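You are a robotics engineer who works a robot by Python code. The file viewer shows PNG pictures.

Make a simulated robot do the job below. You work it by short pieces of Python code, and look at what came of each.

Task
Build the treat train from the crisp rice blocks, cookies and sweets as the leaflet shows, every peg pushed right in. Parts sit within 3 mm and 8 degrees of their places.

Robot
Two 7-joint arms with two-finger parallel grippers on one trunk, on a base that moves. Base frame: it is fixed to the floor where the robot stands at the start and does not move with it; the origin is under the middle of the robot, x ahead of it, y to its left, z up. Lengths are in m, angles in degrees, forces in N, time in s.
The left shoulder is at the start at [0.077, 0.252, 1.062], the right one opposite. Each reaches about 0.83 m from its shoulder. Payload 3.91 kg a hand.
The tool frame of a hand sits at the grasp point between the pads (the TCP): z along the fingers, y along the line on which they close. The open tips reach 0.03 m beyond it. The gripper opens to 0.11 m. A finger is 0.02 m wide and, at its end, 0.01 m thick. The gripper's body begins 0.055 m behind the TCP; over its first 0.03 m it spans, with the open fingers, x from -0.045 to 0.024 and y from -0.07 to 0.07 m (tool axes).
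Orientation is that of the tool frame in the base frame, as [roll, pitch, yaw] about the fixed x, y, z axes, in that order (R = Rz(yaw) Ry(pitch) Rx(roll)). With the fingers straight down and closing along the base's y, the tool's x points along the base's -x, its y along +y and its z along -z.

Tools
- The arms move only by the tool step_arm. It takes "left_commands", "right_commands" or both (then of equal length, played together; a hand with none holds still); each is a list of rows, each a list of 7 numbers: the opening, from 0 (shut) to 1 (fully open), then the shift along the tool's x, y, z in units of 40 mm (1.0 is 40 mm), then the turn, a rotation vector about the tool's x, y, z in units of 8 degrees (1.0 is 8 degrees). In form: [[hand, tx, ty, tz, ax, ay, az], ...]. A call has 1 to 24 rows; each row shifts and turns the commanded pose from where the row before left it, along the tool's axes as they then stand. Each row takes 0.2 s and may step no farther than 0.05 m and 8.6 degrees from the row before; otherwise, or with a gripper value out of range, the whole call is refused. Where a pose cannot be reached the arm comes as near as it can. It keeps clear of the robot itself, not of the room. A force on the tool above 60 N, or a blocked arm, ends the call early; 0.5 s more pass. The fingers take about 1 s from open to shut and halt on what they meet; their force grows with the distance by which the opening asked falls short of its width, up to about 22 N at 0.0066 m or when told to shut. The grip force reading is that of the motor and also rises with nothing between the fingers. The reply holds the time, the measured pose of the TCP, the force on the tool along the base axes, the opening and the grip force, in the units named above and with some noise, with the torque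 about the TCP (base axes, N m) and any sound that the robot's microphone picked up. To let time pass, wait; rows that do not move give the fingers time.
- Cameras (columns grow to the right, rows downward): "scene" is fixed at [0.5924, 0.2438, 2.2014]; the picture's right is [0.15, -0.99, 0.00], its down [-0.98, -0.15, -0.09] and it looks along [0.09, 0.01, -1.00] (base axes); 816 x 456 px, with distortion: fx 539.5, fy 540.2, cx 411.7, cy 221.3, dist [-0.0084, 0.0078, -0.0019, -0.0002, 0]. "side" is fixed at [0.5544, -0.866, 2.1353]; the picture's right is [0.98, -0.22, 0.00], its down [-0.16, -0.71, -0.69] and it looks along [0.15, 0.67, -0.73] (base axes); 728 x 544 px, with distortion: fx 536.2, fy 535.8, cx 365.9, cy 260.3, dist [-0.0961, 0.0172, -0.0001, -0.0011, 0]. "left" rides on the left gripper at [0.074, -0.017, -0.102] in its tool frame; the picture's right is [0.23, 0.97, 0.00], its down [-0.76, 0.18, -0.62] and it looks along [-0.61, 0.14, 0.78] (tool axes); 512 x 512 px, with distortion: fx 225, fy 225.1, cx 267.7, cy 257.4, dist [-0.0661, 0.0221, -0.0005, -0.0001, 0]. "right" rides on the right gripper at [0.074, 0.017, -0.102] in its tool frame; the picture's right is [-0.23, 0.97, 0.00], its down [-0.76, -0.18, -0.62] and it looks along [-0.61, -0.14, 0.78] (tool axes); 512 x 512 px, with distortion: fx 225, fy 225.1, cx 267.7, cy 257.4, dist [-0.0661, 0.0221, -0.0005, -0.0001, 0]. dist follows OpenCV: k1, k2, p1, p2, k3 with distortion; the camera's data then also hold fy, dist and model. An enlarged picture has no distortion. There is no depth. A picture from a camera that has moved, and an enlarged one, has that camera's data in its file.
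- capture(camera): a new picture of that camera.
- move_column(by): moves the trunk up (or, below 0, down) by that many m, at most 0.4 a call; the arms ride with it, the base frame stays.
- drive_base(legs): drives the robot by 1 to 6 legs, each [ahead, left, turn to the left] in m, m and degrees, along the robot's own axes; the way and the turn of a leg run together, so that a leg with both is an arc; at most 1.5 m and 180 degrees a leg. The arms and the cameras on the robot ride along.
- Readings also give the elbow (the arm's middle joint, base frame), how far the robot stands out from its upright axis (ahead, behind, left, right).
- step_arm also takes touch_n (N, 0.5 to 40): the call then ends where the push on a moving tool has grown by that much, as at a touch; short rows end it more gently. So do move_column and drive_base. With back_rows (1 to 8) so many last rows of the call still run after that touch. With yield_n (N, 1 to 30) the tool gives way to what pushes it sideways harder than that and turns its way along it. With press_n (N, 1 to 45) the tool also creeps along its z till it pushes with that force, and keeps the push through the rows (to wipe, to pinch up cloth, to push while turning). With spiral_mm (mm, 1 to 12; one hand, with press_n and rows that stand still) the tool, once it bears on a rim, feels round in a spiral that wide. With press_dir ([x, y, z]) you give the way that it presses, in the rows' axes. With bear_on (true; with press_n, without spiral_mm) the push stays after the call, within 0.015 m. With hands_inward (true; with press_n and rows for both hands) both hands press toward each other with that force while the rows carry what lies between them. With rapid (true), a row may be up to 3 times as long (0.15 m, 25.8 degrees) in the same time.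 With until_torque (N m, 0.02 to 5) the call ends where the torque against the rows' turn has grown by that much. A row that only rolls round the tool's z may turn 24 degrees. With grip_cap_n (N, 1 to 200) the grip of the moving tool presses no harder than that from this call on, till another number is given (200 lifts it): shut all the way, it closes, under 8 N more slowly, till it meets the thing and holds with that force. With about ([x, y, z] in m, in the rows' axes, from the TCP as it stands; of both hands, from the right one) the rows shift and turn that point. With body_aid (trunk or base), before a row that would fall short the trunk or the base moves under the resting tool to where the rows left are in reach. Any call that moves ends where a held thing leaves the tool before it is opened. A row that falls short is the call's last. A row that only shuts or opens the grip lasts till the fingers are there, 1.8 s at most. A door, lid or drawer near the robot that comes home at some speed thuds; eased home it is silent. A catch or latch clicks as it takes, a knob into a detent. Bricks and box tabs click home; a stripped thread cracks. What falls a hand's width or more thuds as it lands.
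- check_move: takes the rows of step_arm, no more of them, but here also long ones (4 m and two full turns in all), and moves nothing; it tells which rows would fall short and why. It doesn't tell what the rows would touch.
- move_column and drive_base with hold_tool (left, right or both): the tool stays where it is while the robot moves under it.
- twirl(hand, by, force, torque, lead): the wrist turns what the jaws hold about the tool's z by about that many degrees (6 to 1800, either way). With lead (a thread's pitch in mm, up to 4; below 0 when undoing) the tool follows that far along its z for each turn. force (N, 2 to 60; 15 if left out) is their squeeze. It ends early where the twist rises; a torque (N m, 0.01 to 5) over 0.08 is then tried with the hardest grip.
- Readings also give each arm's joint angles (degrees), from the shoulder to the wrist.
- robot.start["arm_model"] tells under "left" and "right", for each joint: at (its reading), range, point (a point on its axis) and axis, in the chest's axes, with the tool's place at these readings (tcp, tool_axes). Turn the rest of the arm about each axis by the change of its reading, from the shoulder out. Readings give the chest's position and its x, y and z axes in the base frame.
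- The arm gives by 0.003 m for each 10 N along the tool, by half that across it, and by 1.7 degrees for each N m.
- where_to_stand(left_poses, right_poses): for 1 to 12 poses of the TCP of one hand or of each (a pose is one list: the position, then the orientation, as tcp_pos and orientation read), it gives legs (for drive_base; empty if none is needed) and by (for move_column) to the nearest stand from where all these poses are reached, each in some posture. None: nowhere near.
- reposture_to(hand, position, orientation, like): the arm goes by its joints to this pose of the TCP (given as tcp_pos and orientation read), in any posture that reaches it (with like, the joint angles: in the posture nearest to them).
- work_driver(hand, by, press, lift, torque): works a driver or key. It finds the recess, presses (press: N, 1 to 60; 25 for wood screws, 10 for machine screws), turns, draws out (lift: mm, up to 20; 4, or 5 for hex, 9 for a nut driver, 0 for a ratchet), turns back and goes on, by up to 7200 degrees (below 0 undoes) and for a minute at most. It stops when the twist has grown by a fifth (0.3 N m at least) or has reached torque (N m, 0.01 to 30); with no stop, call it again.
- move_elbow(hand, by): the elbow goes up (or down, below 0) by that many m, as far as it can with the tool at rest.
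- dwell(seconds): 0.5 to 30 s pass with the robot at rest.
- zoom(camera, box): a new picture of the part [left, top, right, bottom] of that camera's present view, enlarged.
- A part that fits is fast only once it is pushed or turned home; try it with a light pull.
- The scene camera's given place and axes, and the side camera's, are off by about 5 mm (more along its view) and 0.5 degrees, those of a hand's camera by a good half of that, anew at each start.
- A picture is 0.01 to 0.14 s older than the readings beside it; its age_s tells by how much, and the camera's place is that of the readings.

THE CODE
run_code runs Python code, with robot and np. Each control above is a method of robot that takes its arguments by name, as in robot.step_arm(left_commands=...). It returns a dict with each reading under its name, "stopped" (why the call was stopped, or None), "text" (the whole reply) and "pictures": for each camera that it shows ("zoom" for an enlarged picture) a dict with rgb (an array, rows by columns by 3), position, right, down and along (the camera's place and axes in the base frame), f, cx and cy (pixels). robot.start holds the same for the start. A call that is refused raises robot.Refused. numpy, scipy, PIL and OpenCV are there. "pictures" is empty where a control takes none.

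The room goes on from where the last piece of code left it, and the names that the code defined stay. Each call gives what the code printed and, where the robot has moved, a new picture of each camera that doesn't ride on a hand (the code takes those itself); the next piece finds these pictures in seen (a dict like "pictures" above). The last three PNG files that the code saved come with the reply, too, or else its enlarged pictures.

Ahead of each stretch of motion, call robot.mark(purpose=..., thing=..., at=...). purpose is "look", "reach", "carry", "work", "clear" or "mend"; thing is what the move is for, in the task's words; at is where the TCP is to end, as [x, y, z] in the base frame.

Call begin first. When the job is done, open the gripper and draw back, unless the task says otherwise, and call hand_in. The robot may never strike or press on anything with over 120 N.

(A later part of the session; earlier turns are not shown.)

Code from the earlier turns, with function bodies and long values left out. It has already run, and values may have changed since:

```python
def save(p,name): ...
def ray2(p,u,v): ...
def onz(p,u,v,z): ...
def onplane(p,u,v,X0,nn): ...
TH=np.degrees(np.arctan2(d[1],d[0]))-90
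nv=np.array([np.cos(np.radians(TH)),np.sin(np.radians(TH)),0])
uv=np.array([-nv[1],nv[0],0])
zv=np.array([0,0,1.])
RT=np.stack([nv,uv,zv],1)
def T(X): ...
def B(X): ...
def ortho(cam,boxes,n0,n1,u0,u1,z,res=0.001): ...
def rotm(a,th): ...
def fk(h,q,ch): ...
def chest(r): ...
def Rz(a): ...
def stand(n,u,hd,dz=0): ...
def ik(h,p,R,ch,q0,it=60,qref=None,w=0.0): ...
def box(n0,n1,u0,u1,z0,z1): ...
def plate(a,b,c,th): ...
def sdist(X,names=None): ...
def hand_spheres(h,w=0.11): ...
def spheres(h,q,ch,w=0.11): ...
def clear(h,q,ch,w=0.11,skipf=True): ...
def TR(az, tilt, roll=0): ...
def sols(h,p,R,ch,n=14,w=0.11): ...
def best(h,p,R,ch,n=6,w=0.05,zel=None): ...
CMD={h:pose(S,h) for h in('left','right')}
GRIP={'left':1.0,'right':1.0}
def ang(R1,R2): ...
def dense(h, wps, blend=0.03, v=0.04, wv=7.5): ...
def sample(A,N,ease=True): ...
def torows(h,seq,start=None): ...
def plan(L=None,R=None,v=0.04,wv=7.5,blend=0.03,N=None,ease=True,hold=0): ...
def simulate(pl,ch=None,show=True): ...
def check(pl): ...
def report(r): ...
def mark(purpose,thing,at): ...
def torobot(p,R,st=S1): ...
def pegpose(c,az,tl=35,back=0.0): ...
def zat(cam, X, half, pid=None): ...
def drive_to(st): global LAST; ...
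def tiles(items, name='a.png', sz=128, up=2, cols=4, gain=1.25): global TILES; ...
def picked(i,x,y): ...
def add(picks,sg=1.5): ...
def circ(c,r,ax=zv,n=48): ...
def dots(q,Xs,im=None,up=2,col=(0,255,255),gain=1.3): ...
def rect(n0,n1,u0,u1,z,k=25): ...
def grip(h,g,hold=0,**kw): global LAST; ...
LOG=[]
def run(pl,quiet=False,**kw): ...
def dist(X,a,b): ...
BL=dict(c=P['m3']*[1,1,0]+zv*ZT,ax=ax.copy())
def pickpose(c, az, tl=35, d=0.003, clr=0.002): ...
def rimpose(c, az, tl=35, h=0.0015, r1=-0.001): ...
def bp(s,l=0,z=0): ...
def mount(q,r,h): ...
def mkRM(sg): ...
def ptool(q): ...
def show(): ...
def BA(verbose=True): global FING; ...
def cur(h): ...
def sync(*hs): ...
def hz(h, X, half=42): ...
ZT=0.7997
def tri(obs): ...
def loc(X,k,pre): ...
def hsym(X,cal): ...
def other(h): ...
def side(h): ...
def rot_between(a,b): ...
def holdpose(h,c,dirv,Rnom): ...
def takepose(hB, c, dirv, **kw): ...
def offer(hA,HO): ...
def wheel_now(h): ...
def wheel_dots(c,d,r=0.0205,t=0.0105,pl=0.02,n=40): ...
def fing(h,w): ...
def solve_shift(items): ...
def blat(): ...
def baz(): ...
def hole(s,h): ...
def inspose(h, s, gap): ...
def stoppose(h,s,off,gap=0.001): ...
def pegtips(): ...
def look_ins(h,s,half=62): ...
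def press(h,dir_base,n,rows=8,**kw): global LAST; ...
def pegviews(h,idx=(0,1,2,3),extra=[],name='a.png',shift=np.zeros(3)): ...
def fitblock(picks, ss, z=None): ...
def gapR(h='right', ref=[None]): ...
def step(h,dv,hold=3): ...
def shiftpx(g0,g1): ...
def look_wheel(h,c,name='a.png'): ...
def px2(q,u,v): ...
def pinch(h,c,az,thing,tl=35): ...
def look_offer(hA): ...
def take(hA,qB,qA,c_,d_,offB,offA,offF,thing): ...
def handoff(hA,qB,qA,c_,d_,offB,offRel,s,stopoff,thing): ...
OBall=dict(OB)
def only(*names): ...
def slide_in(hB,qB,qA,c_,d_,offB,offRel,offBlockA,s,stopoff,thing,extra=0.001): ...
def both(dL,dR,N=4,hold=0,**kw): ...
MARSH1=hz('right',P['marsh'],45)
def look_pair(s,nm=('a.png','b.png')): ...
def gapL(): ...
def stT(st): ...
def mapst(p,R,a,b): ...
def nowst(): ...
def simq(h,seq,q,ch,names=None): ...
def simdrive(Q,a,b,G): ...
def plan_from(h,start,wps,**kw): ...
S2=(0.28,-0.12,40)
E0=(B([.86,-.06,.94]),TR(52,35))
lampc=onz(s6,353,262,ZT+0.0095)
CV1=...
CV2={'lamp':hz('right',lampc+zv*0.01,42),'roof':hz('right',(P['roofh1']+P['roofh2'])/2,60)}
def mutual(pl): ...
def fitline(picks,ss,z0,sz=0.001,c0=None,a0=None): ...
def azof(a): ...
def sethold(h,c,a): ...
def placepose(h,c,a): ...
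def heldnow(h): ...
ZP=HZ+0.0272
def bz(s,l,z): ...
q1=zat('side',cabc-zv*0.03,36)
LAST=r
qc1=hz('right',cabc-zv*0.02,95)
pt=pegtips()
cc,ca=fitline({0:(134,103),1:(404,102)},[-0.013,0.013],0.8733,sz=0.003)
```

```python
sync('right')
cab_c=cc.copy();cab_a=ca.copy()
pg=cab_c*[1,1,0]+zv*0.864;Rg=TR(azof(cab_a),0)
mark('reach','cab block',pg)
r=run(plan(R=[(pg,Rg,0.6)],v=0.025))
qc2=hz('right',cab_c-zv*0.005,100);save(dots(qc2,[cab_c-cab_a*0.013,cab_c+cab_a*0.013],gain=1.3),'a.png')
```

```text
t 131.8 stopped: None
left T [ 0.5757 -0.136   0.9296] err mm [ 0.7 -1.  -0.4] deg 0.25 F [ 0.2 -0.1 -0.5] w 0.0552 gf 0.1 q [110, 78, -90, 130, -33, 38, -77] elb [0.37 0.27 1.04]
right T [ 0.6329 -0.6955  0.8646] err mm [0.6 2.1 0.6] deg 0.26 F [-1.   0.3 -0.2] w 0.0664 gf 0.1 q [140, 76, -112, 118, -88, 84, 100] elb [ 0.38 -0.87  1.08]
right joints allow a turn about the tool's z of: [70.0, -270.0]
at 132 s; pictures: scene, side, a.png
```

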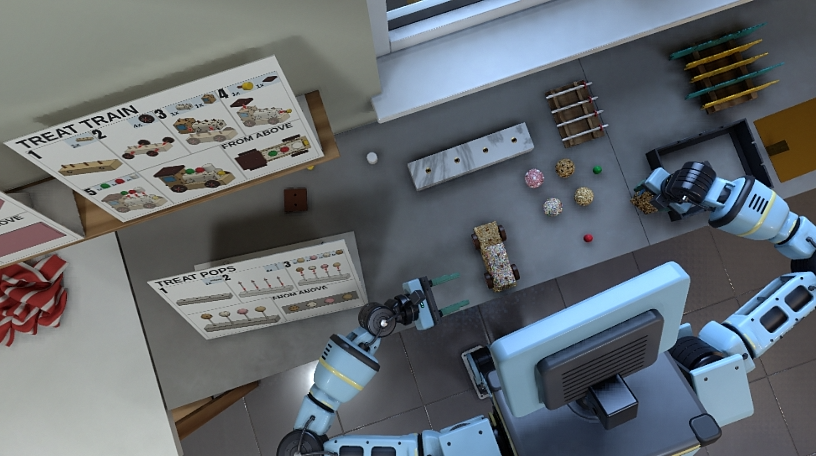

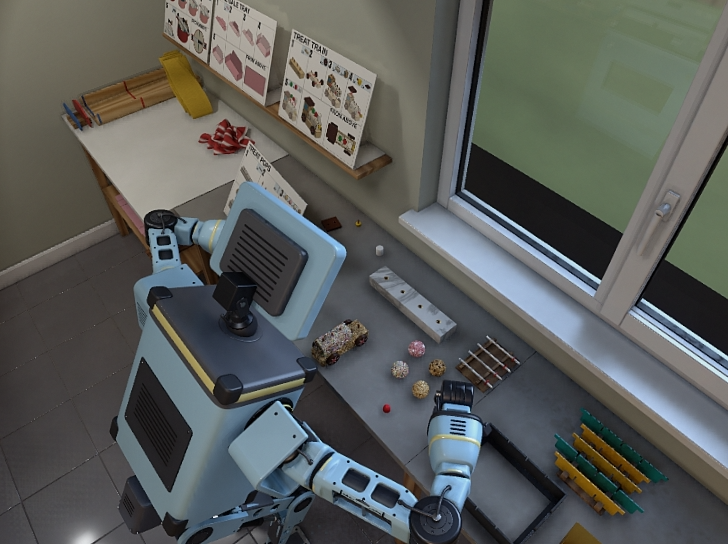

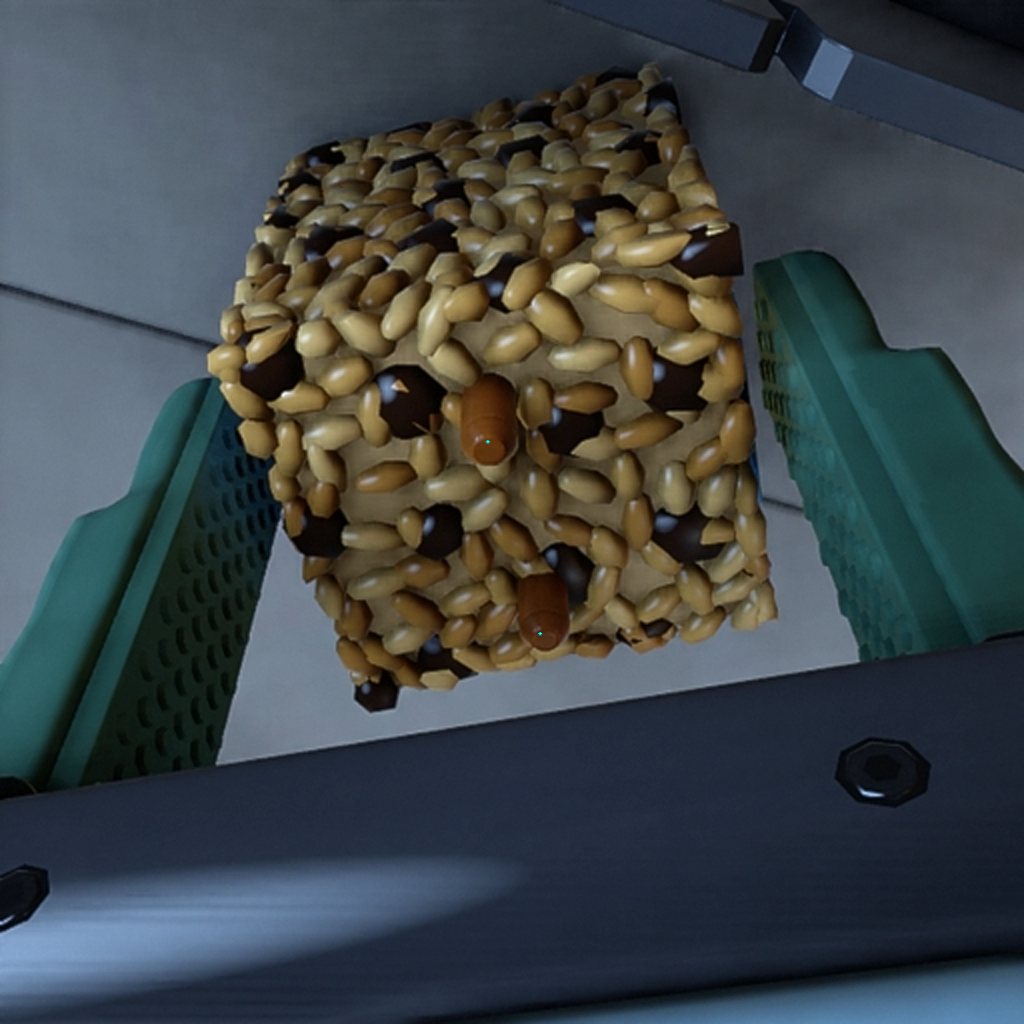

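```python
r=grip('right',0.0)
p,R=cur('right');ct=R.T@(cab_c-p);print(ct);ct[1]=0;cab_c2=p+R@ct
qc3=hz('right',cab_c2,45)
tiles([('c1',qc3,cab_c2-R[:,0]*0.013),('c2',qc3,cab_c2+R[:,0]*0.013)],sz=100,up=4,cols=2)
```

```text
t 132.8 stopped: None
left T [ 0.5756 -0.1359  0.9296] err mm [ 0.6 -0.9 -0.4] deg 0.24 F [-0.4  0.1 -0.8] w 0.0552 gf 0.0 q [110, 78, -90, 130, -33, 38, -77] elb [0.37 0.27 1.04]
right T [ 0.6328 -0.6956  0.8647] err mm [0.4 2.  0.7] deg 0.20 F [-0.1 -0.5 -0.7] w 0.054 gf 21.4 q [140, 76, -112, 118, -88, 84, 100] elb [ 0.38 -0.88  1.08]
right joints allow a turn about the tool's z of: [70.0, -270.0]
[ 0.00146513  0.00138662 -0.00763849]
at 133 s; pictures: scene, side, a.png
```

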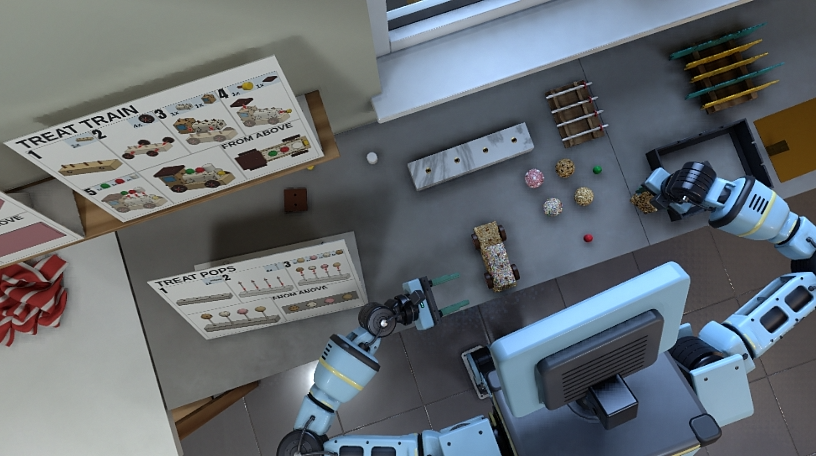

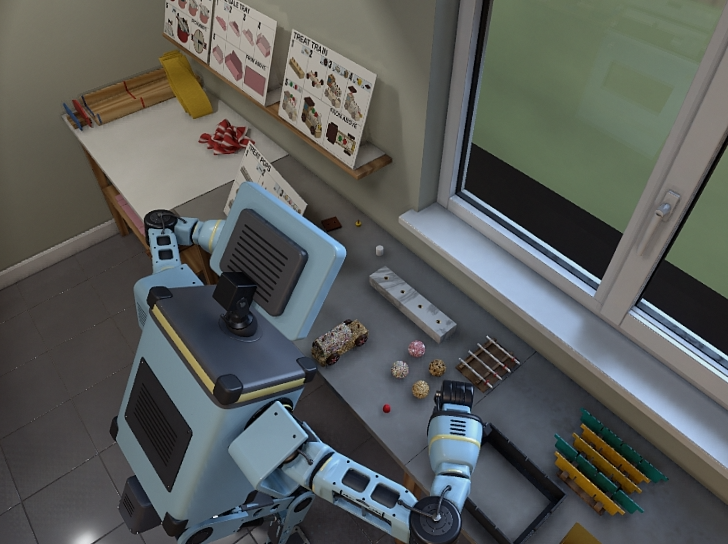

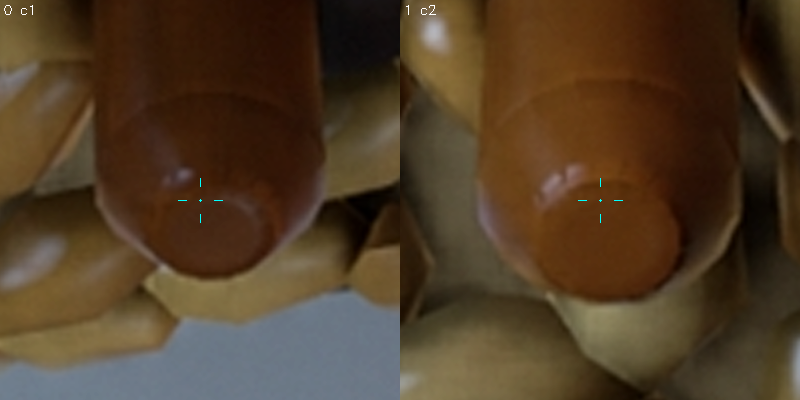

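```python
cc3,ca3=fitline({0:(212,232),1:(608,240)},[-0.013,0.013],0.872,sz=0.0007)
CH=cc3[2]-ZT;print('tip height',CH)
sethold('right',cc3*[1,1,0]+zv*ZT,ca3)
sync('right');p0,R0=CMD['right']
tgt=bz(0.0572,0,ZP)
pv,Rv=placepose('right',tgt+zv*0.022-uv*0.045,BL['ax'])
print(T(pv))
pm,Rm=placepose('right',B([0.66,-0.52,0.885]),TR(-25,0)[:,0])
pl=plan(R=[(p0+zv*0.075,R0,0),(pm,Rm,0),(pv,Rv,0)],v=0.04,blend=0.035)
simulate(pl);print(np.round([T(x[0]) for x in pl['right']],3))
```

```text
centre [ 0.6331 -0.6961  0.8721] az -59.02 res [-0.  -0.1  0.   0.1  0.1]
tip height 0.07236718246159235
held [ 0.5 -0.2 64.6] [ 0.15 -0.03 -0.32]
[ 0.67653899 -0.32169108  0.93563038]
right 14 rows; clearance (-0.027, 'cab', 'hand0', 0) ik err 0.0000 [138, 16, -99, 98, -75, 84, 81] elbow [ 0.6  -0.62  1.15]
[[ 0.633 -0.696  0.877]
 [ 0.633 -0.696  0.906]
 [ 0.634 -0.685  0.933]
 [ 0.639 -0.656  0.942]
 [ 0.644 -0.62   0.944]
 [ 0.65  -0.583  0.946]
 [ 0.655 -0.547  0.948]
 [ 0.66  -0.511  0.948]
 [ 0.663 -0.474  0.946]
 [ 0.667 -0.437  0.944]
 [ 0.67  -0.4    0.941]
 [ 0.673 -0.362  0.938]
 [ 0.675 -0.335  0.937]
 [ 0.677 -0.322  0.936]]
at 133 s; pictures: none, as the robot has not moved
```

```python
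pv,Rv=placepose('right',tgt+zv*0.018-uv*0.05,BL['ax'])
pl=plan(R=[(p0+zv*0.075,R0,0),(pm,Rm,0),(pv,Rv,0)],v=0.04,blend=0.035,hold=1)
mark('carry','cab block',pv)
r=run(pl)
qr=hz('right',tgt,70);ql=hz('left',tgt+zv*0.01,60)
hc,hF=heldnow('right')
save(dots(qr,pegtips()),'a.png')
qr2=hz('right',hc+zv*CH,45);qr3=hz('right',tgt,35)
tiles([('b1',qr3,pt[0]),('b2',qr3,pt[1]),('c1',qr2,hc+hF@[-0.013,0,CH]),('c2',qr2,hc+hF@[0.013,0,CH])],sz=100,up=3,cols=4,name='b.png')
save(ql['rgb'],'c.png')
```

```text
t 136.0 stopped: None
left T [ 0.5757 -0.1361  0.9297] err mm [ 0.7 -1.1 -0.3] deg 0.24 F [0.4 1.2 0.3] w 0.0552 gf 0.1 q [110, 78, -90, 130, -33, 38, -76] elb [0.37 0.27 1.04]
right T [ 0.6778 -0.3269  0.931 ] err mm [ 1.3 -0.2 -0.6] deg 0.23 F [ 0.8 -0.9 -0.8] w 0.054 gf 21.6 q [139, 17, -100, 98, -75, 83, 81] elb [ 0.59 -0.62  1.15]
right joints allow a turn about the tool's z of: [110.0, -250.0]
at 136 s; pictures: scene, side, a.png, b.png, c.png
```

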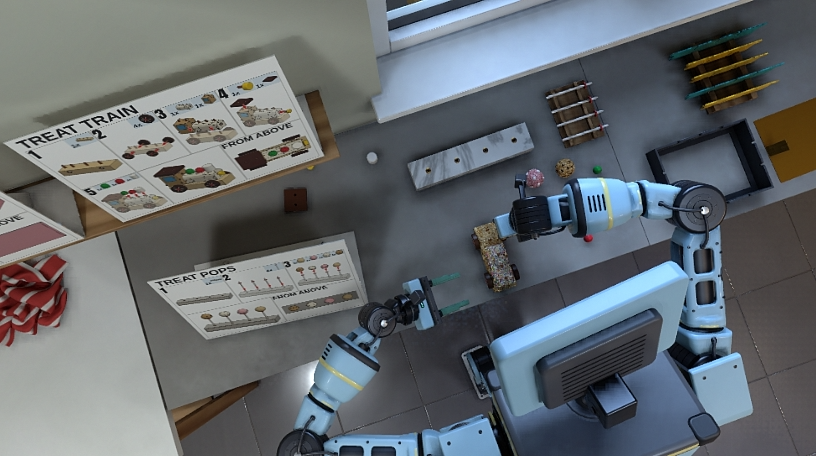

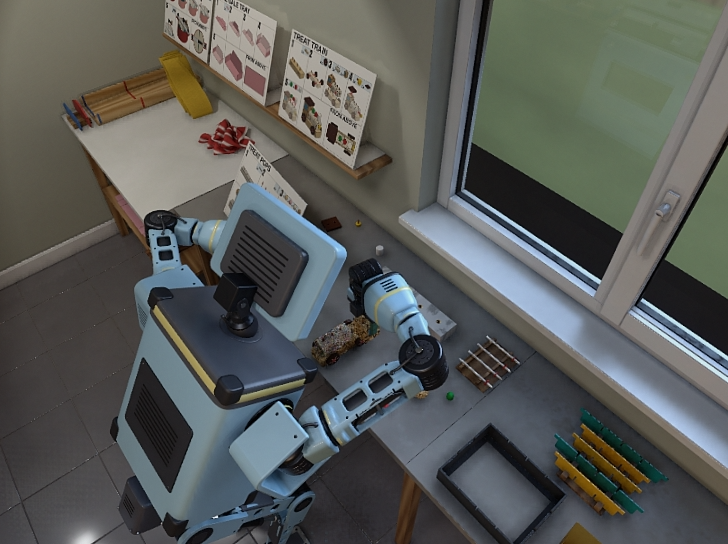

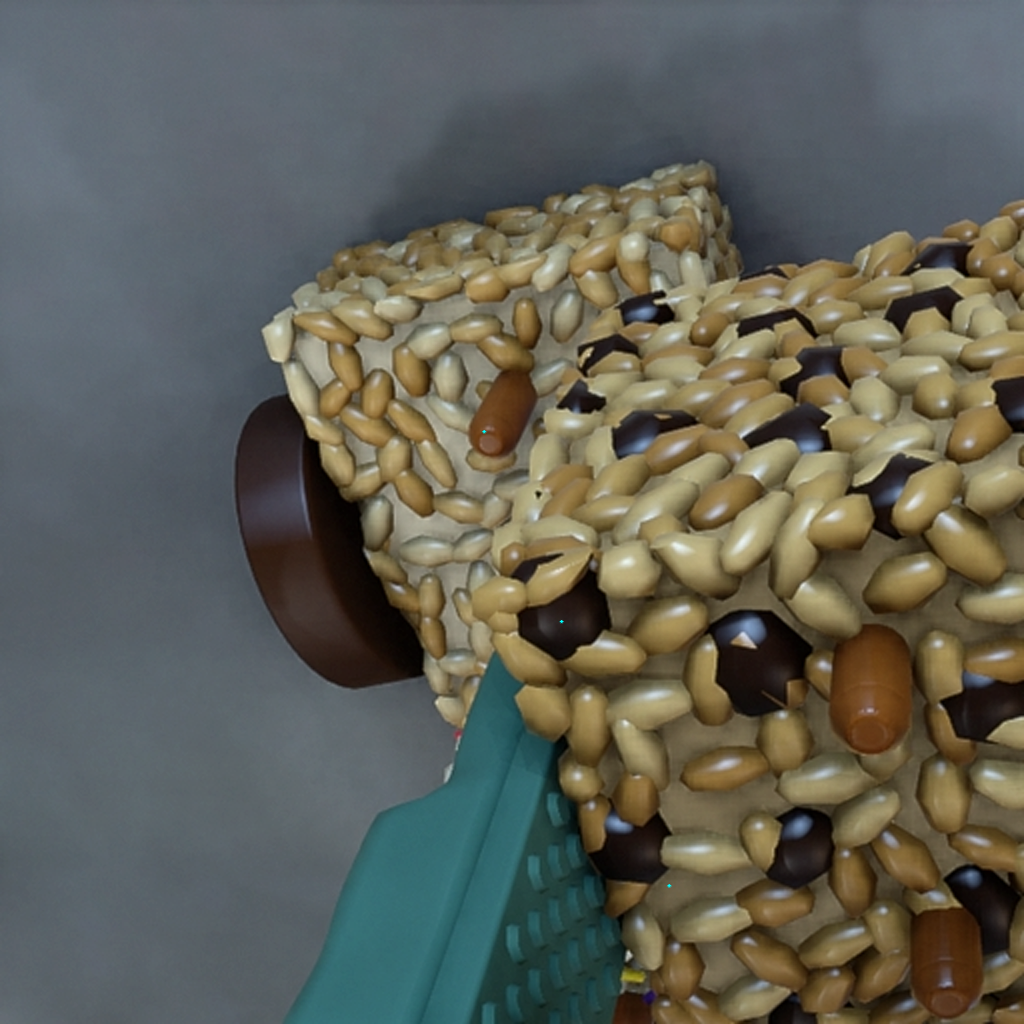

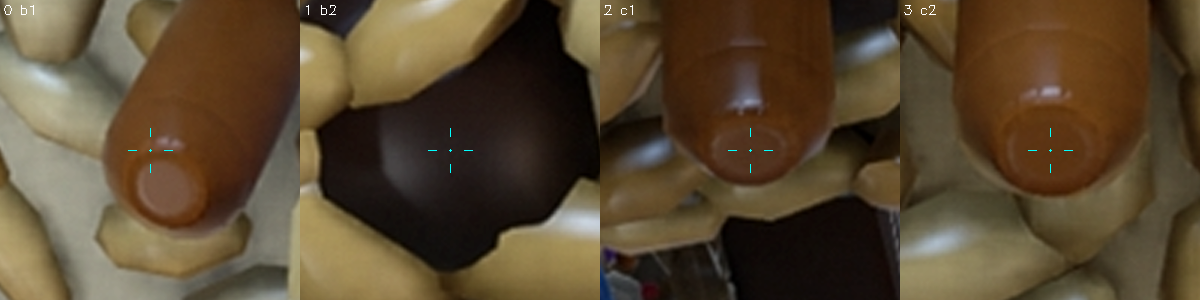

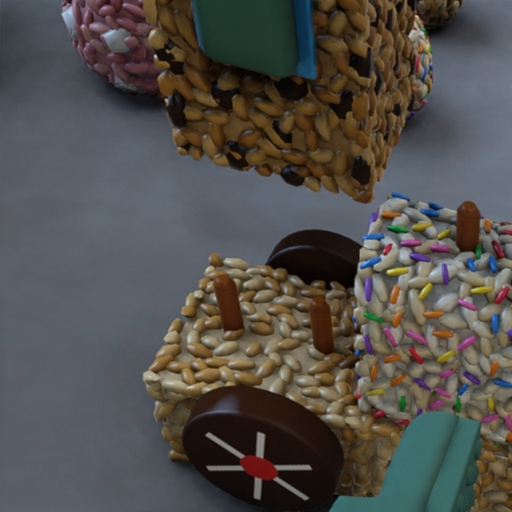

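```python
X1=onz(*picked(0,170,187),ZP);print(T(X1),T(pt[0]))
tgt=X1-BL['ax']*0.013
sync('right')
pa,Ra=placepose('right',tgt+zv*0.004,BL['ax']);p0,R0=CMD['right']
mark('carry','cab block',pa)
r=run(plan(R=[(pa+zv*0.012-uv*0.012,Ra,0),(pa,Ra,0)],v=0.02,blend=0.008,hold=2))
hc,hF=heldnow('right');print('cab off',np.round(T(hc-tgt)*1e3,2),azof(hF[:,0]))
ql=hz('left',tgt+zv*0.003,45);qs=zat('side',tgt,25)
save(dots(ql,[hc+hF@[0.013,0,0],hc-hF@[0.013,0,0]]),'a.png');save(qs['rgb'],'b.png')
qr=hz('right',tgt,70);save(qr['rgb'],'c.png')
```

```text
[ 0.68844777 -0.27707815  0.84907442] [ 0.6900495  -0.276912    0.84907442]
t 137.3 stopped: None
left T [ 0.5757 -0.136   0.9296] err mm [ 0.7 -1.  -0.4] deg 0.24 F [-0.1  0.7 -0.2] w 0.0552 gf 0.1 q [110, 78, -90, 130, -33, 38, -76] elb [0.37 0.27 1.04]
right T [ 0.6735 -0.2763  0.9195] err mm [-1.4  0.5  1.9] deg 0.15 F [-0.  -0.4 -0.5] w 0.054 gf 21.8 q [138, 8, -100, 92, -75, 82, 83] elb [ 0.6  -0.58  1.15]
right joints allow a turn about the tool's z of: [110.0, -250.0]
cab off [-1.05  0.02  5.4 ] -0.920241494552138
at 137 s; pictures: scene, side, a.png, b.png, c.png
```

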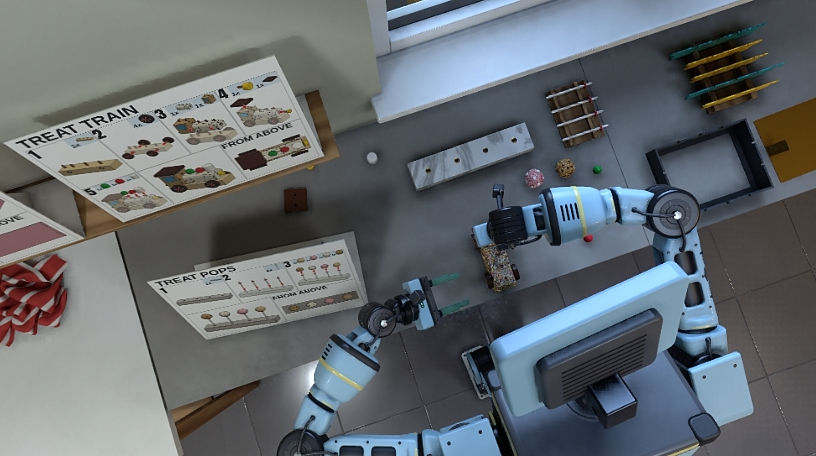

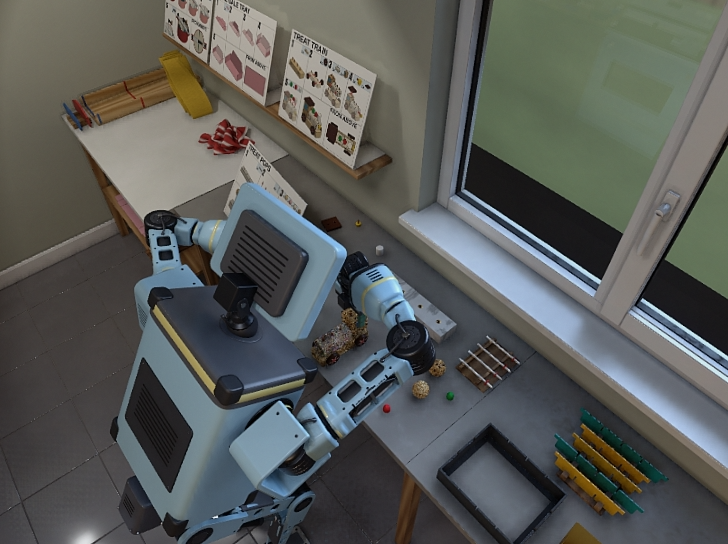

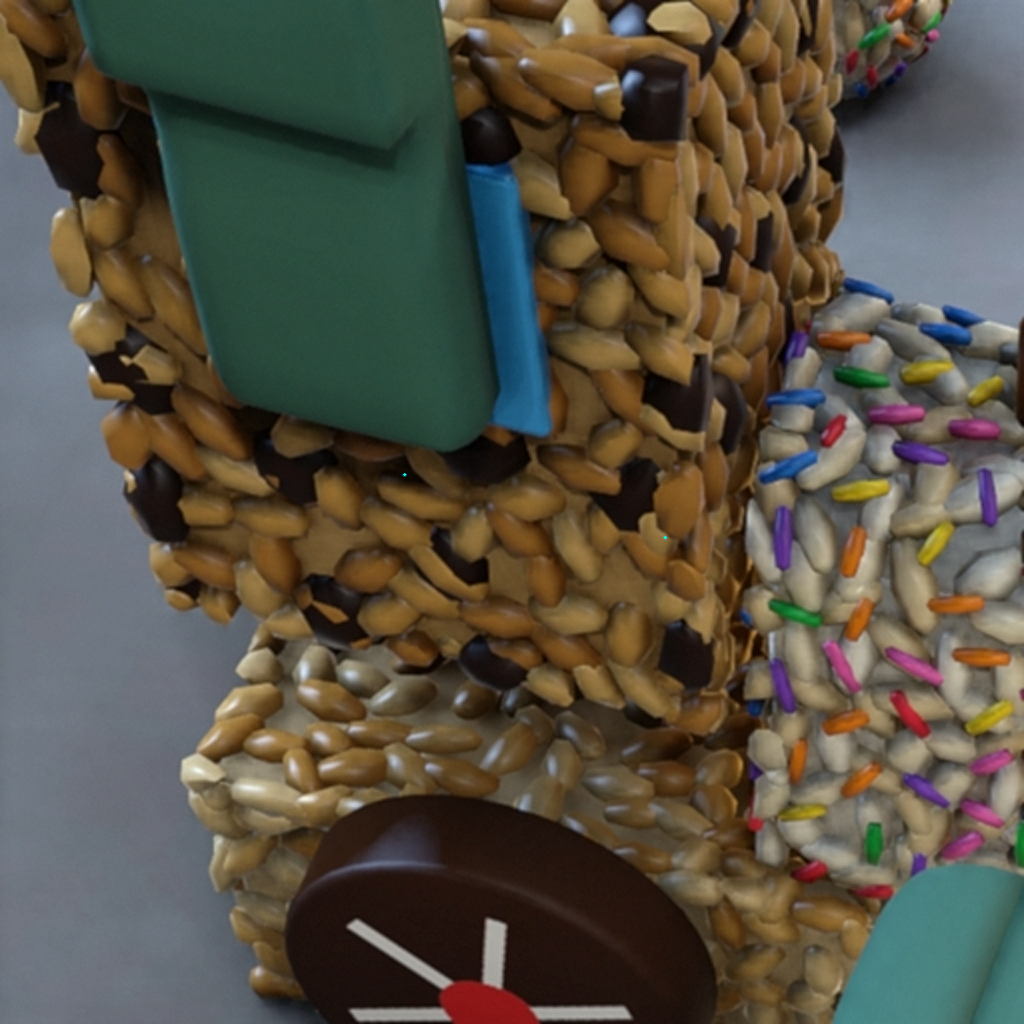

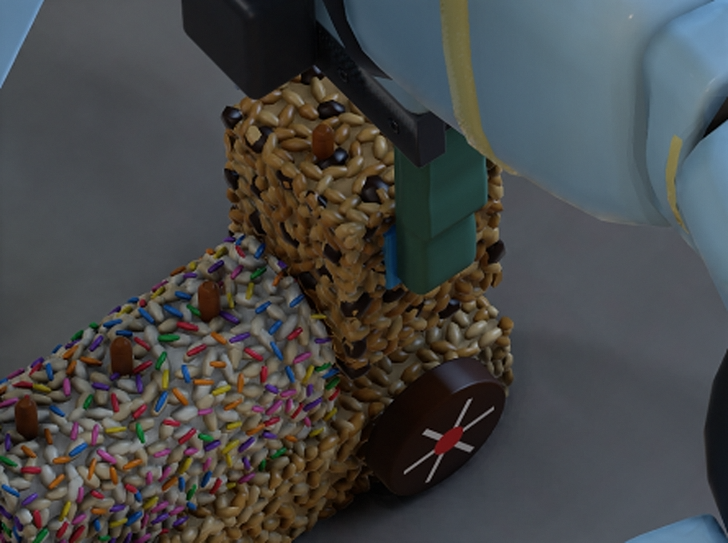

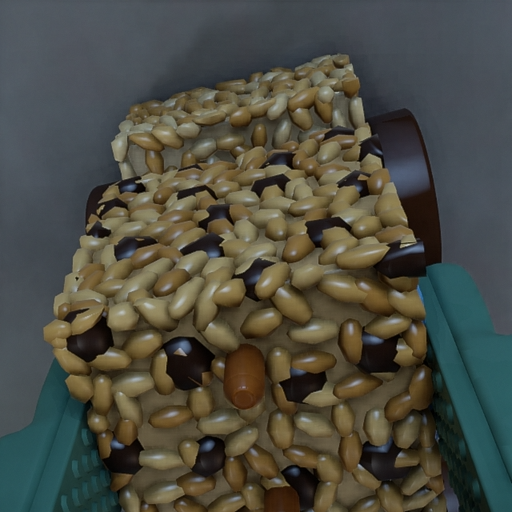

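```python
def lower(h,first,total,n=5,touch=4,**kw):
    # relative rows in the base frame: one row 'first', then 'total' split in n rows
    global LAST
    p,R=cur(h);rows=[]
    for d in ([first] if first is not None else [])+[total/n]*n:
        rows.append([GRIP[h]]+[float(x) for x in R.T@d/0.04]+[0,0,0])
    r=robot.step_arm(**{h+'_commands':rows},touch_n=touch,**kw);LAST=r;CMD[h]=cur(h);report(r);return r
mark('work','cab block',CMD['right'][0]-zv*0.0195)
r=lower('right',nv*0.0012-zv*0.003,-zv*0.020,n=5,touch=5)
hc,hF=heldnow('right');print('cab off',np.round(T(hc-tgt)*1e3,2),azof(hF[:,0]))
ql=hz('left',tgt+zv*0.003,60);qs=zat('side',tgt,25)
save(ql['rgb'],'a.png');save(qs['rgb'],'b.png')
```

```text
t 139.3 stopped: stopped in row 6 (right hand): the force on the tool changed by as much as was asked; the commanded pose now lies on the row's line, as far along as the tool got
left T [ 0.5756 -0.1359  0.9296] err mm [ 0.6 -0.9 -0.4] deg 0.24 F [ 0.8 -0.1 -0.6] w 0.0552 gf 0.1 q [110, 78, -90, 130, -33, 38, -76] elb [0.37 0.27 1.04]
right T [ 0.676  -0.2775  0.8985] err mm [ 0.4  0.5 -0.1] deg 0.15 F [-0.7 -0.1  0.6] w 0.054 gf 22.1 q [136, 8, -101, 92, -77, 80, 83] elb [ 0.6  -0.57  1.13]
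right joints allow a turn about the tool's z of: [90.0, -250.0]|stopped in row 6 (right hand): the force on the tool changed by as much as was asked; the commanded pose now lies on the row's line, as far along as the tool got
cab off [  0.68  -1.07 -15.04] -0.9131235773745714
at 139 s; pictures: scene, side, a.png, b.png
```

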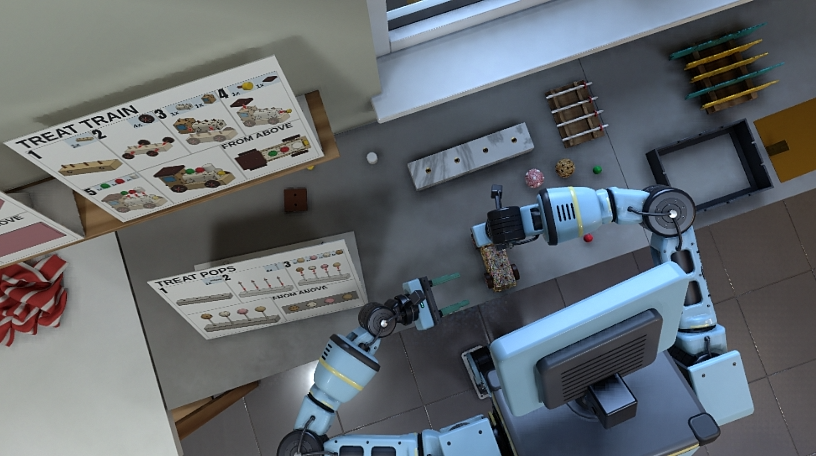

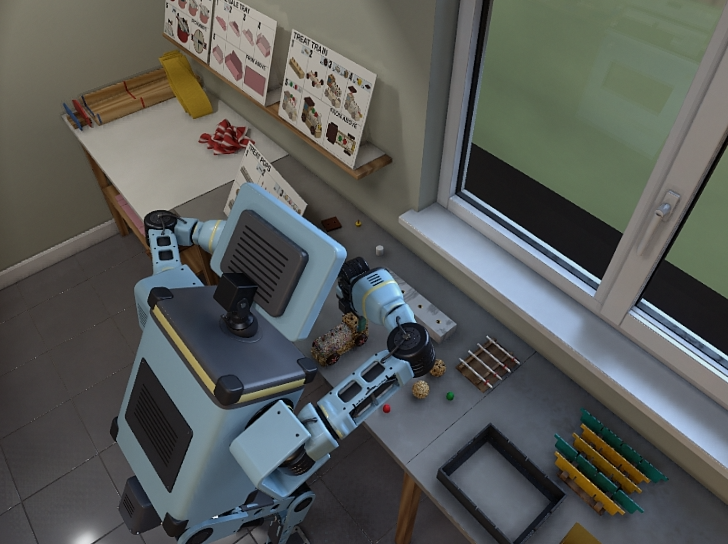

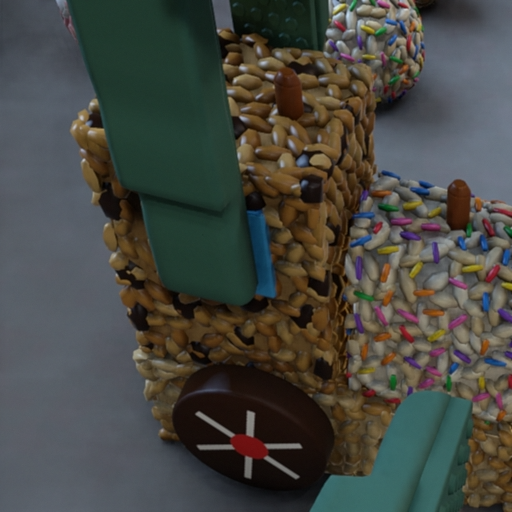

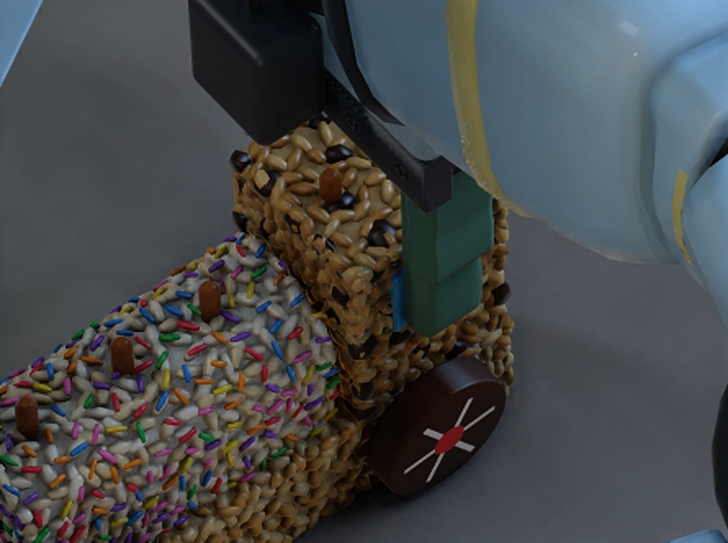

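```python
mark('work','cab block',CMD['right'][0]-zv*0.0005)
r=press('right',-zv,12,rows=7)
hc,hF=heldnow('right');print('cab off',np.round(T(hc-tgt)*1e3,2),azof(hF[:,0]))
CABTOP=hc+hF@[0,0,CH];CABAX=hF[:,0].copy();print(T(CABTOP))
```

```text
t 140.8 stopped: None
left T [ 0.5751 -0.1361  0.9298] err mm [ 0.1 -1.1 -0.2] deg 0.24 F [ 0.1 -0.4  0.6] w 0.0552 gf 0.1 q [110, 78, -90, 130, -33, 38, -76] elb [0.37 0.27 1.04]
right T [ 0.676  -0.2775  0.8985] err mm [ 0.4  0.5 -0.1] deg 0.13 F [-0.  -0.4 12.5] w 0.054 gf 22.2 q [136, 8, -101, 92, -77, 81, 83] elb [ 0.6  -0.58  1.13]
right joints allow a turn about the tool's z of: [90.0, -250.0]
moved mm [ 0.  0. -0.]
cab off [  0.68  -1.06 -15.06] -0.9107572151232105
[ 0.6760704  -0.27803645  0.90637833]
at 141 s; pictures: scene, side
```

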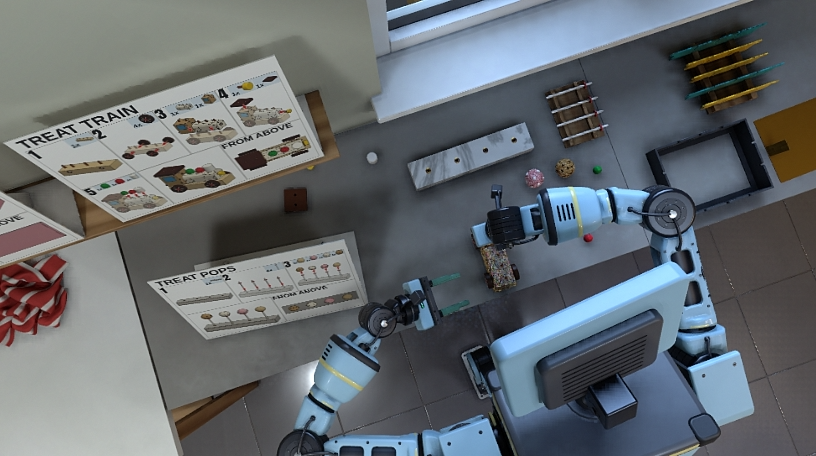

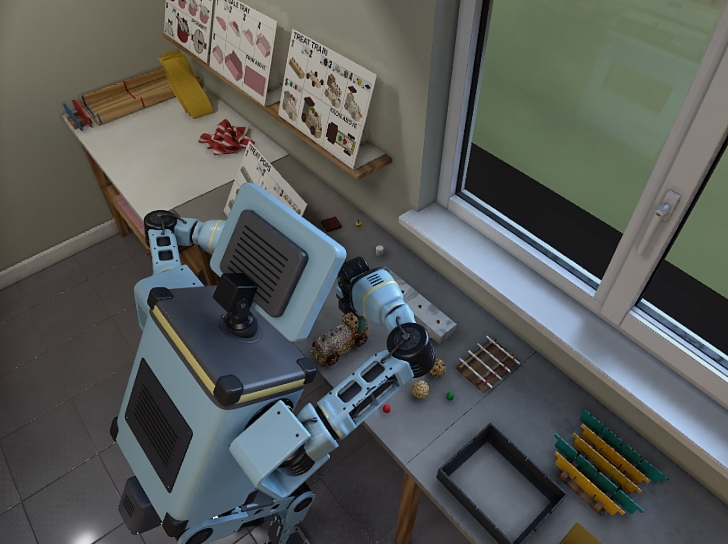

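```python
def longrow(h,p,R,g=0.0):
    return torows(h,[(p,R,g)],start=cur(h))
sock=bz(-0.0698,0,0.8337+0.020)
for tl in (35,25,15):
    for back in (0.0025,0.035):
        pl_,Rl_=rimpose(sock-BL['ax']*back,baz(),tl)
        print(tl,back,np.round(T(pl_),3),robot.check_move(left_commands=longrow('left',pl_,Rl_))['text'][:400].replace('\n','|'))
        for st in ((0.197,-0.306,0.7),(0.15,-0.33,0),(0.10,-0.36,0)):
            s=sols('left',pl_,Rl_,stand(*st),6,0.02)
            print('   ',st,s[0] if s else None)
```

```text
35 0.0025 [ 0.521 -0.274  0.872] left hand would fall short: row 1 (row 1: joint 4 at its end (1 is at the shoulder); short by 0.125 m and 74.0 degrees; another posture of the arm reaches the last pose; with body_aid the robot looks for a place from which the rows are in reach)
    (0.197, -0.306, 0.7) ((-0.004, 'train', 'hand0'), [154, -2, -115, 143, -113, 77, 147], [0.56, -0.09, 1.23])
    (0.15, -0.33, 0) ((-0.004, 'train', 'hand0'), [130, 17, -104, 141, -123, 97, 124], [0.55, -0.01, 1.1])
    (0.1, -0.36, 0) ((-0.004, 'train', 'hand0'), [153, 17, -126, 138, -121, 69, 127], [0.46, -0.03, 1.22])
35 0.035 [ 0.488 -0.274  0.872] left hand would fall short: row 1 (row 1: joint 4 at its end (1 is at the shoulder); short by 0.14 m and 76.0 degrees; the last pose is in reach with the trunk moved by 0.05 m; with body_aid the robot looks for a place from which the rows are in reach)
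    (0.197, -0.306, 0.7) None
    (0.15, -0.33, 0) None
    (0.1, -0.36, 0) ((0.025, 'train', 'hand0'), [104, 27, -83, 143, -136, 113, 102], [0.47, 0.02, 0.97])
25 0.0025 [ 0.524 -0.274  0.876] left hand would fall short: row 1 (row 1: joint 4 at its end (1 is at the shoulder); short by 0.122 m and 75.0 degrees; another posture of the arm reaches the last pose; with body_aid the robot looks for a place from which the rows are in reach)
    (0.197, -0.306, 0.7) ((-0.001, 'train', 'hand0'), [118, 12, -90, 139, -115, 106, 122], [0.6, -0.01, 1.04])
    (0.15, -0.33, 0) ((-0.001, 'train', 'hand0'), [103, 20, -77, 137, -124, 115, 103], [0.53, 0.01, 0.96])
    (0.1, -0.36, 0) ((-0.001, 'train', 'hand0'), [168, 9, -136, 132, -104, 45, 120], [0.42, -0.08, 1.28])
25 0.035 [ 0.492 -0.274  0.876] left hand would fall short: row 1 (row 1: joint 4 at its end (1 is at the shoulder); short by 0.136 m and 78.0 degrees; the last pose is in reach with the trunk moved by 0.05 m; with body_aid the robot looks for a place from which the rows are in reach)
    (0.197, -0.306, 0.7) ((0.024, 'train', 'hand0'), [142, 5, -105, 143, -106, 85, 138], [0.59, -0.05, 1.17])
    (0.15, -0.33, 0) ((0.024, 'train', 'hand0'), [145, 15, -110, 142, -108, 79, 128], [0.54, -0.02, 1.18])
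    (0.1, -0.36, 0) ((0.024, 'train', 'hand0'), [132, 28, -102, 138, -113, 87, 111], [0.48, 0.02, 1.11])
15 0.0025 [ 0.529 -0.274  0.879] left hand would fall short: row 1 (row 1: joint 4 at its end (1 is at the shoulder); short by 0.117 m and 77.0 degrees; another posture of the arm reaches the last pose; with body_aid the robot looks for a place from which the rows are in reach)
    (0.197, -0.306, 0.7) ((0.001, 'train', 'hand0'), [111, 15, -81, 135, -108, 108, 113], [0.59, 0.01, 1.0])
    (0.15, -0.33, 0) ((0.001, 'train', 'hand0'), [170, 5, -132, 131, 95, -41, -69], [0.47, -0.07, 1.3])
    (0.1, -0.36, 0) ((0.001, 'train', 'hand0'), [96, 25, -63, 126, -118, 115, 85], [0.46, 0.01, 0.94])
15 0.035 [ 0.496 -0.274  0.879] left hand would fall short: row 1 (row 1: joint 4 at its end (1 is at the shoulder); short by 0.131 m and 79.0 degrees; another posture of the arm reaches the last pose; with body_aid the robot looks for a place from which the rows are in reach)
    (0.197, -0.306, 0.7) ((0.024, 'train', 'hand0'), [139, 11, -101, 139, -97, 81, 127], [0.59, -0.02, 1.15])
    (0.15, -0.33, 0) ((0.024, 'train', 'hand0'), [133, 21, -98, 136, -100, 86, 115], [0.54, 0.02, 1.12])
    (0.1, -0.36, 0) ((0.024, 'train', 'hand0'), [151, 24, -117, 132, -95, 66, 105], [0.46, 0.0, 1.2])
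at 141 s; pictures: scene, side
```

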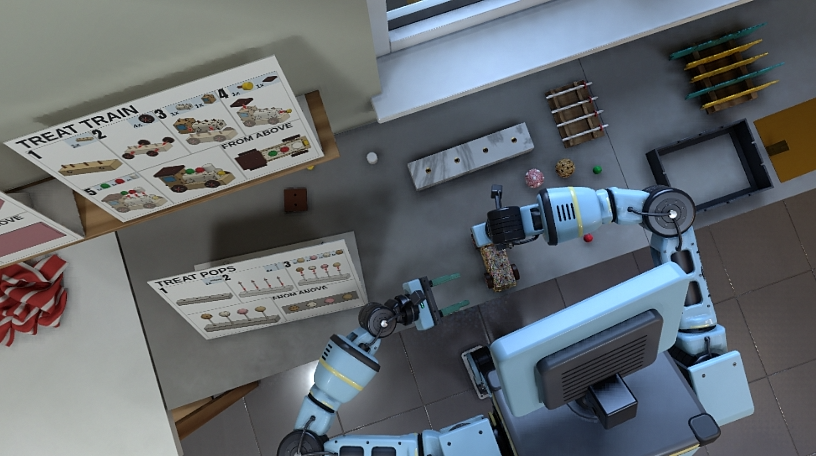

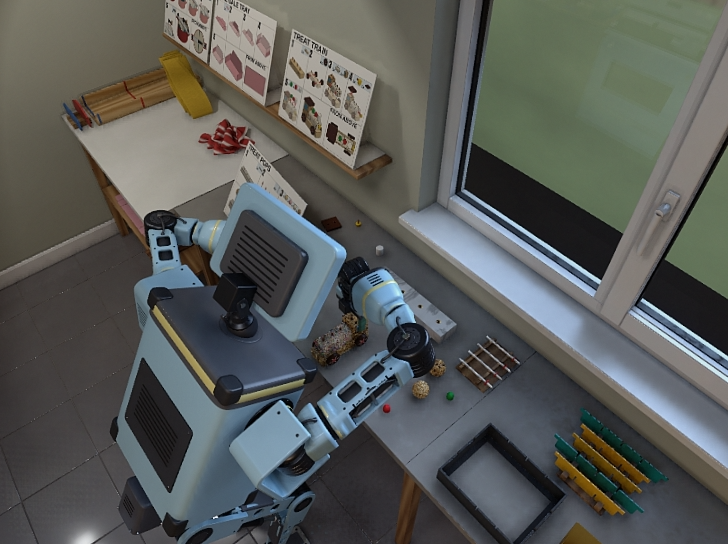

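```python
def desc(p,R):
    Rt=RT.T@R;z=Rt[:,2];return np.round(T(p),3).tolist(),'az %.0f tilt %.0f xaz %.0f'%(np.degrees(np.arctan2(z[1],z[0])),np.degrees(np.arccos(-z[2])),np.degrees(np.arctan2(Rt[1,0],Rt[0,0])))
for i,(r0,c0,pl,kw,r) in enumerate(LOG):
    x,y,hd=r['robot x, y, heading']
    if hd-TH>20 or (i+1<len(LOG) and LOG[i+1][4]['robot x, y, heading'][2]-TH>20):
        print(i,np.round(T([x,y,0])[:2],3),round(hd-TH,1),{h:(len(s),desc(*s[-1][:2])) for h,s in pl.items()},np.round(r['right_joint angles']).astype(int).tolist(),np.round(r['left_joint angles']).astype(int).tolist())
print(T(lampc),type(CV1),CV1.keys() if isinstance(CV1,dict) else len(CV1),type(CV2),type(MARSH1))
print(E0 and desc(*E0),S2)
for k,v in OBall.items(): print(k,np.round(v[0],3),np.round(v[2],3))
```

```text
36 [ 0.203 -0.31 ] -0.8 {'left': (13, ([0.55, -0.19, 0.93], 'az -90 tilt 80 xaz -90')), 'right': (13, ([0.681, -0.644, 0.94], 'az 11 tilt 35 xaz 11'))} [123, 81, -84, 132, -109, 69, 44] [92, 74, -79, 137, -28, 26, -85]
37 [ 0.281 -0.117] 40.1 {'right': (13, ([0.978, 0.246, 0.857], 'az 52 tilt 35 xaz 52'))} [115, 22, -86, 57, -112, 56, 28] [92, 74, -80, 137, -28, 26, -85]
38 [ 0.281 -0.117] 40.1 {'right': (2, ([0.985, 0.257, 0.843], 'az 52 tilt 35 xaz 52'))} [114, 19, -85, 51, -112, 54, 25] [92, 74, -80, 137, -28, 26, -85]
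39 [ 0.281 -0.117] 40.1 {'right': (13, ([0.86, -0.06, 0.94], 'az 52 tilt 35 xaz 52'))} [123, 79, -84, 132, -109, 69, 44] [92, 74, -79, 138, -28, 26, -84]
[0.9975092 0.0987786 0.8092   ] <class 'dict'> dict_keys(['lamp', 'roof', 'marsh']) <class 'dict'> <class 'dict'>
([0.86, -0.06, 0.94], 'az 52 tilt 35 xaz 52') (0.28, -0.12, 40)
table [0.786 0.    0.76 ] [0.269 1.5   0.04 ]
wall [1.178 0.    1.25 ] [0.123 1.5   1.25 ]
shelf [0.985 0.7   1.121] [0.07  0.7   0.009]
sill [ 1.048 -0.8    0.964] [0.053 0.7   0.019]
trainleaf [0.97  0.241 1.27 ] [0.211 0.151 0.003]
pops [0.707 0.267 0.932] [0.208 0.152 0.003]
popsback [0.765 0.264 0.9  ] [0.189 0.101 0.003]
bar [ 0.88  -0.302  0.82 ] [0.038 0.161 0.02 ]
balls [ 0.732 -0.495  0.825] [0.068 0.08  0.025]
rack [ 0.905 -0.605  0.818] [0.085 0.065 0.017]
tray [ 0.653 -0.867  0.835] [0.097 0.132 0.035]
marsh [ 0.962 -0.061  0.816] [0.014 0.014 0.015]
lamp [0.996 0.099 0.816] [0.011 0.011 0.015]
cab [ 0.633 -0.698  0.838] [0.038 0.037 0.037]
train [ 0.619 -0.275  0.825] [0.086 0.04  0.025]
at 141 s; pictures: none, as the robot has not moved
```

```python
OBall.pop('cab',None)
OBall['boiler']=box(0.548,0.648,-0.30,-0.253,0.83,0.891)
OBall['cab']=box(0.648,0.705,-0.307,-0.249,0.83,0.908)
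OBall['roof']=box(0.886,0.961,0.125,0.20,0.80,0.811)
OBall['red']=box(0.576,0.598,-0.534,-0.512,0.8,0.821);OBall['green']=box(0.736,0.758,-0.62,-0.598,0.8,0.821)
only()
st=nowst();print(st)
lampf=lampc.copy()
for az in (52,62,72):
    E0=(B([.86,-.06,.94]),TR(az,35))
    pre=mapst(*E0,S2,st)
    p0,R0=cur('right')
    s1=plan_from('right',(p0,R0,0.65),[(p0+zv*0.062,R0,0.65),(B([0.68,-0.42,0.965]),TR(5,12),0.5),(pre[0],pre[1],0.3)])
    print('az',az,desc(*pre),len(s1))
    q=simq('right',s1[3:],np.radians(LAST['right_joint angles']),chest(LAST))
    simdrive({'right':q,'left':np.radians(LAST['left_joint angles'])},st,S2,{'right':0.3,'left':0.5})
    pA,RA=pickpose(lampf,az)
    hov=pA-RA[:,2]*0.012+zv*0.018
    s2=plan_from('right',(*E0,0.3),[(B([.915,.0,.895]),TR(az,35),0.25),(hov,RA,0.2),(pA,RA,0.2)])
    q2=simq('right',s2,q,stand(*S2));print(desc(pA,RA))
```

```text
(np.float64(0.19665469615298325), np.float64(-0.30592808056956433), np.float64(0.6623633245585907))
az 52 ([0.683, -0.627, 0.94], 'az 13 tilt 35 xaz 13') 13
  right {'balls': (0.067, 'hand0', 8), 'boiler': (0.05, 'hand0', 0), 'cab': (0.025, 'hand0', 0)} [144, 79, -106, 132, -108, 65, 45] elbow [ 0.37 -0.88  1.09]
  drive right {'shelf': (0.058, 'hand26', 20), 'balls': (0.066, 'hand0', 7), 'cab': (0.068, 'hand8', 11)}
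  drive left {'pops': (0.04, 'hand8', 5)}
  right {'table': (0.063, 'hand8', 6), 'wall': (0.024, 'hand19', 6), 'shelf': (0.035, 'fore38', 4), 'sill': (0.046, 'fore36', 6), 'trainleaf': (0.062, 'fore38', 4), 'marsh': (0.057, 'hand18', 6), 'lamp': (-0.009, 'hand0', 6), 'roof': (0.023, 'hand0', 6)} [128, 48, -110, 88, -107, 45, 38] elbow [ 0.83 -0.28  1.08]
([0.99, 0.089, 0.842], 'az 52 tilt 35 xaz 52')
az 62 ([0.683, -0.627, 0.94], 'az 23 tilt 35 xaz 23') 13
  right {'balls': (0.067, 'hand0', 8), 'boiler': (0.05, 'hand0', 0), 'cab': (0.025, 'hand0', 0)} [142, 81, -105, 129, -101, 61, 30] elbow [ 0.36 -0.88  1.08]
  drive right {'shelf': (0.055, 'hand26', 20), 'balls': (0.066, 'hand0', 7)}
  drive left {'pops': (0.04, 'hand8', 5)}
  right {'table': (0.063, 'hand8', 6), 'wall': (0.012, 'hand19', 6), 'shelf': (0.038, 'fore38', 4), 'sill': (0.032, 'fore36', 6), 'trainleaf': (0.065, 'fore38', 4), 'marsh': (0.062, 'hand1', 2), 'lamp': (-0.007, 'hand0', 6), 'roof': (0.024, 'hand0', 6)} [127, 49, -108, 85, -97, 42, 19] elbow [ 0.83 -0.29  1.07]
([0.992, 0.088, 0.842], 'az 62 tilt 35 xaz 62')
az 72 ([0.683, -0.627, 0.94], 'az 33 tilt 35 xaz 33') 13
  right {'balls': (0.067, 'hand0', 8), 'boiler': (0.05, 'hand0', 0), 'cab': (0.025, 'hand0', 0)} [141, 82, -103, 126, -93, 59, 15] elbow [ 0.35 -0.88  1.08]
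  drive right {'shelf': (0.052, 'hand26', 20), 'balls': (0.066, 'hand0', 7)}
  drive left {'pops': (0.04, 'hand8', 5)}
  right {'table': (0.063, 'hand8', 6), 'wall': (0.002, 'hand19', 6), 'shelf': (0.039, 'hand26', 1), 'sill': (0.018, 'fore36', 6), 'trainleaf': (0.068, 'hand26', 1), 'marsh': (0.065, 'hand1', 2), 'lamp': (-0.006, 'hand0', 6), 'roof': (0.024, 'hand0', 6)} [125, 50, -105, 81, -85, 42, -1] elbow [ 0.83 -0.29  1.06]
([0.994, 0.087, 0.842], 'az 72 tilt 35 xaz 72')
at 141 s; pictures: none, as the robot has not moved
```

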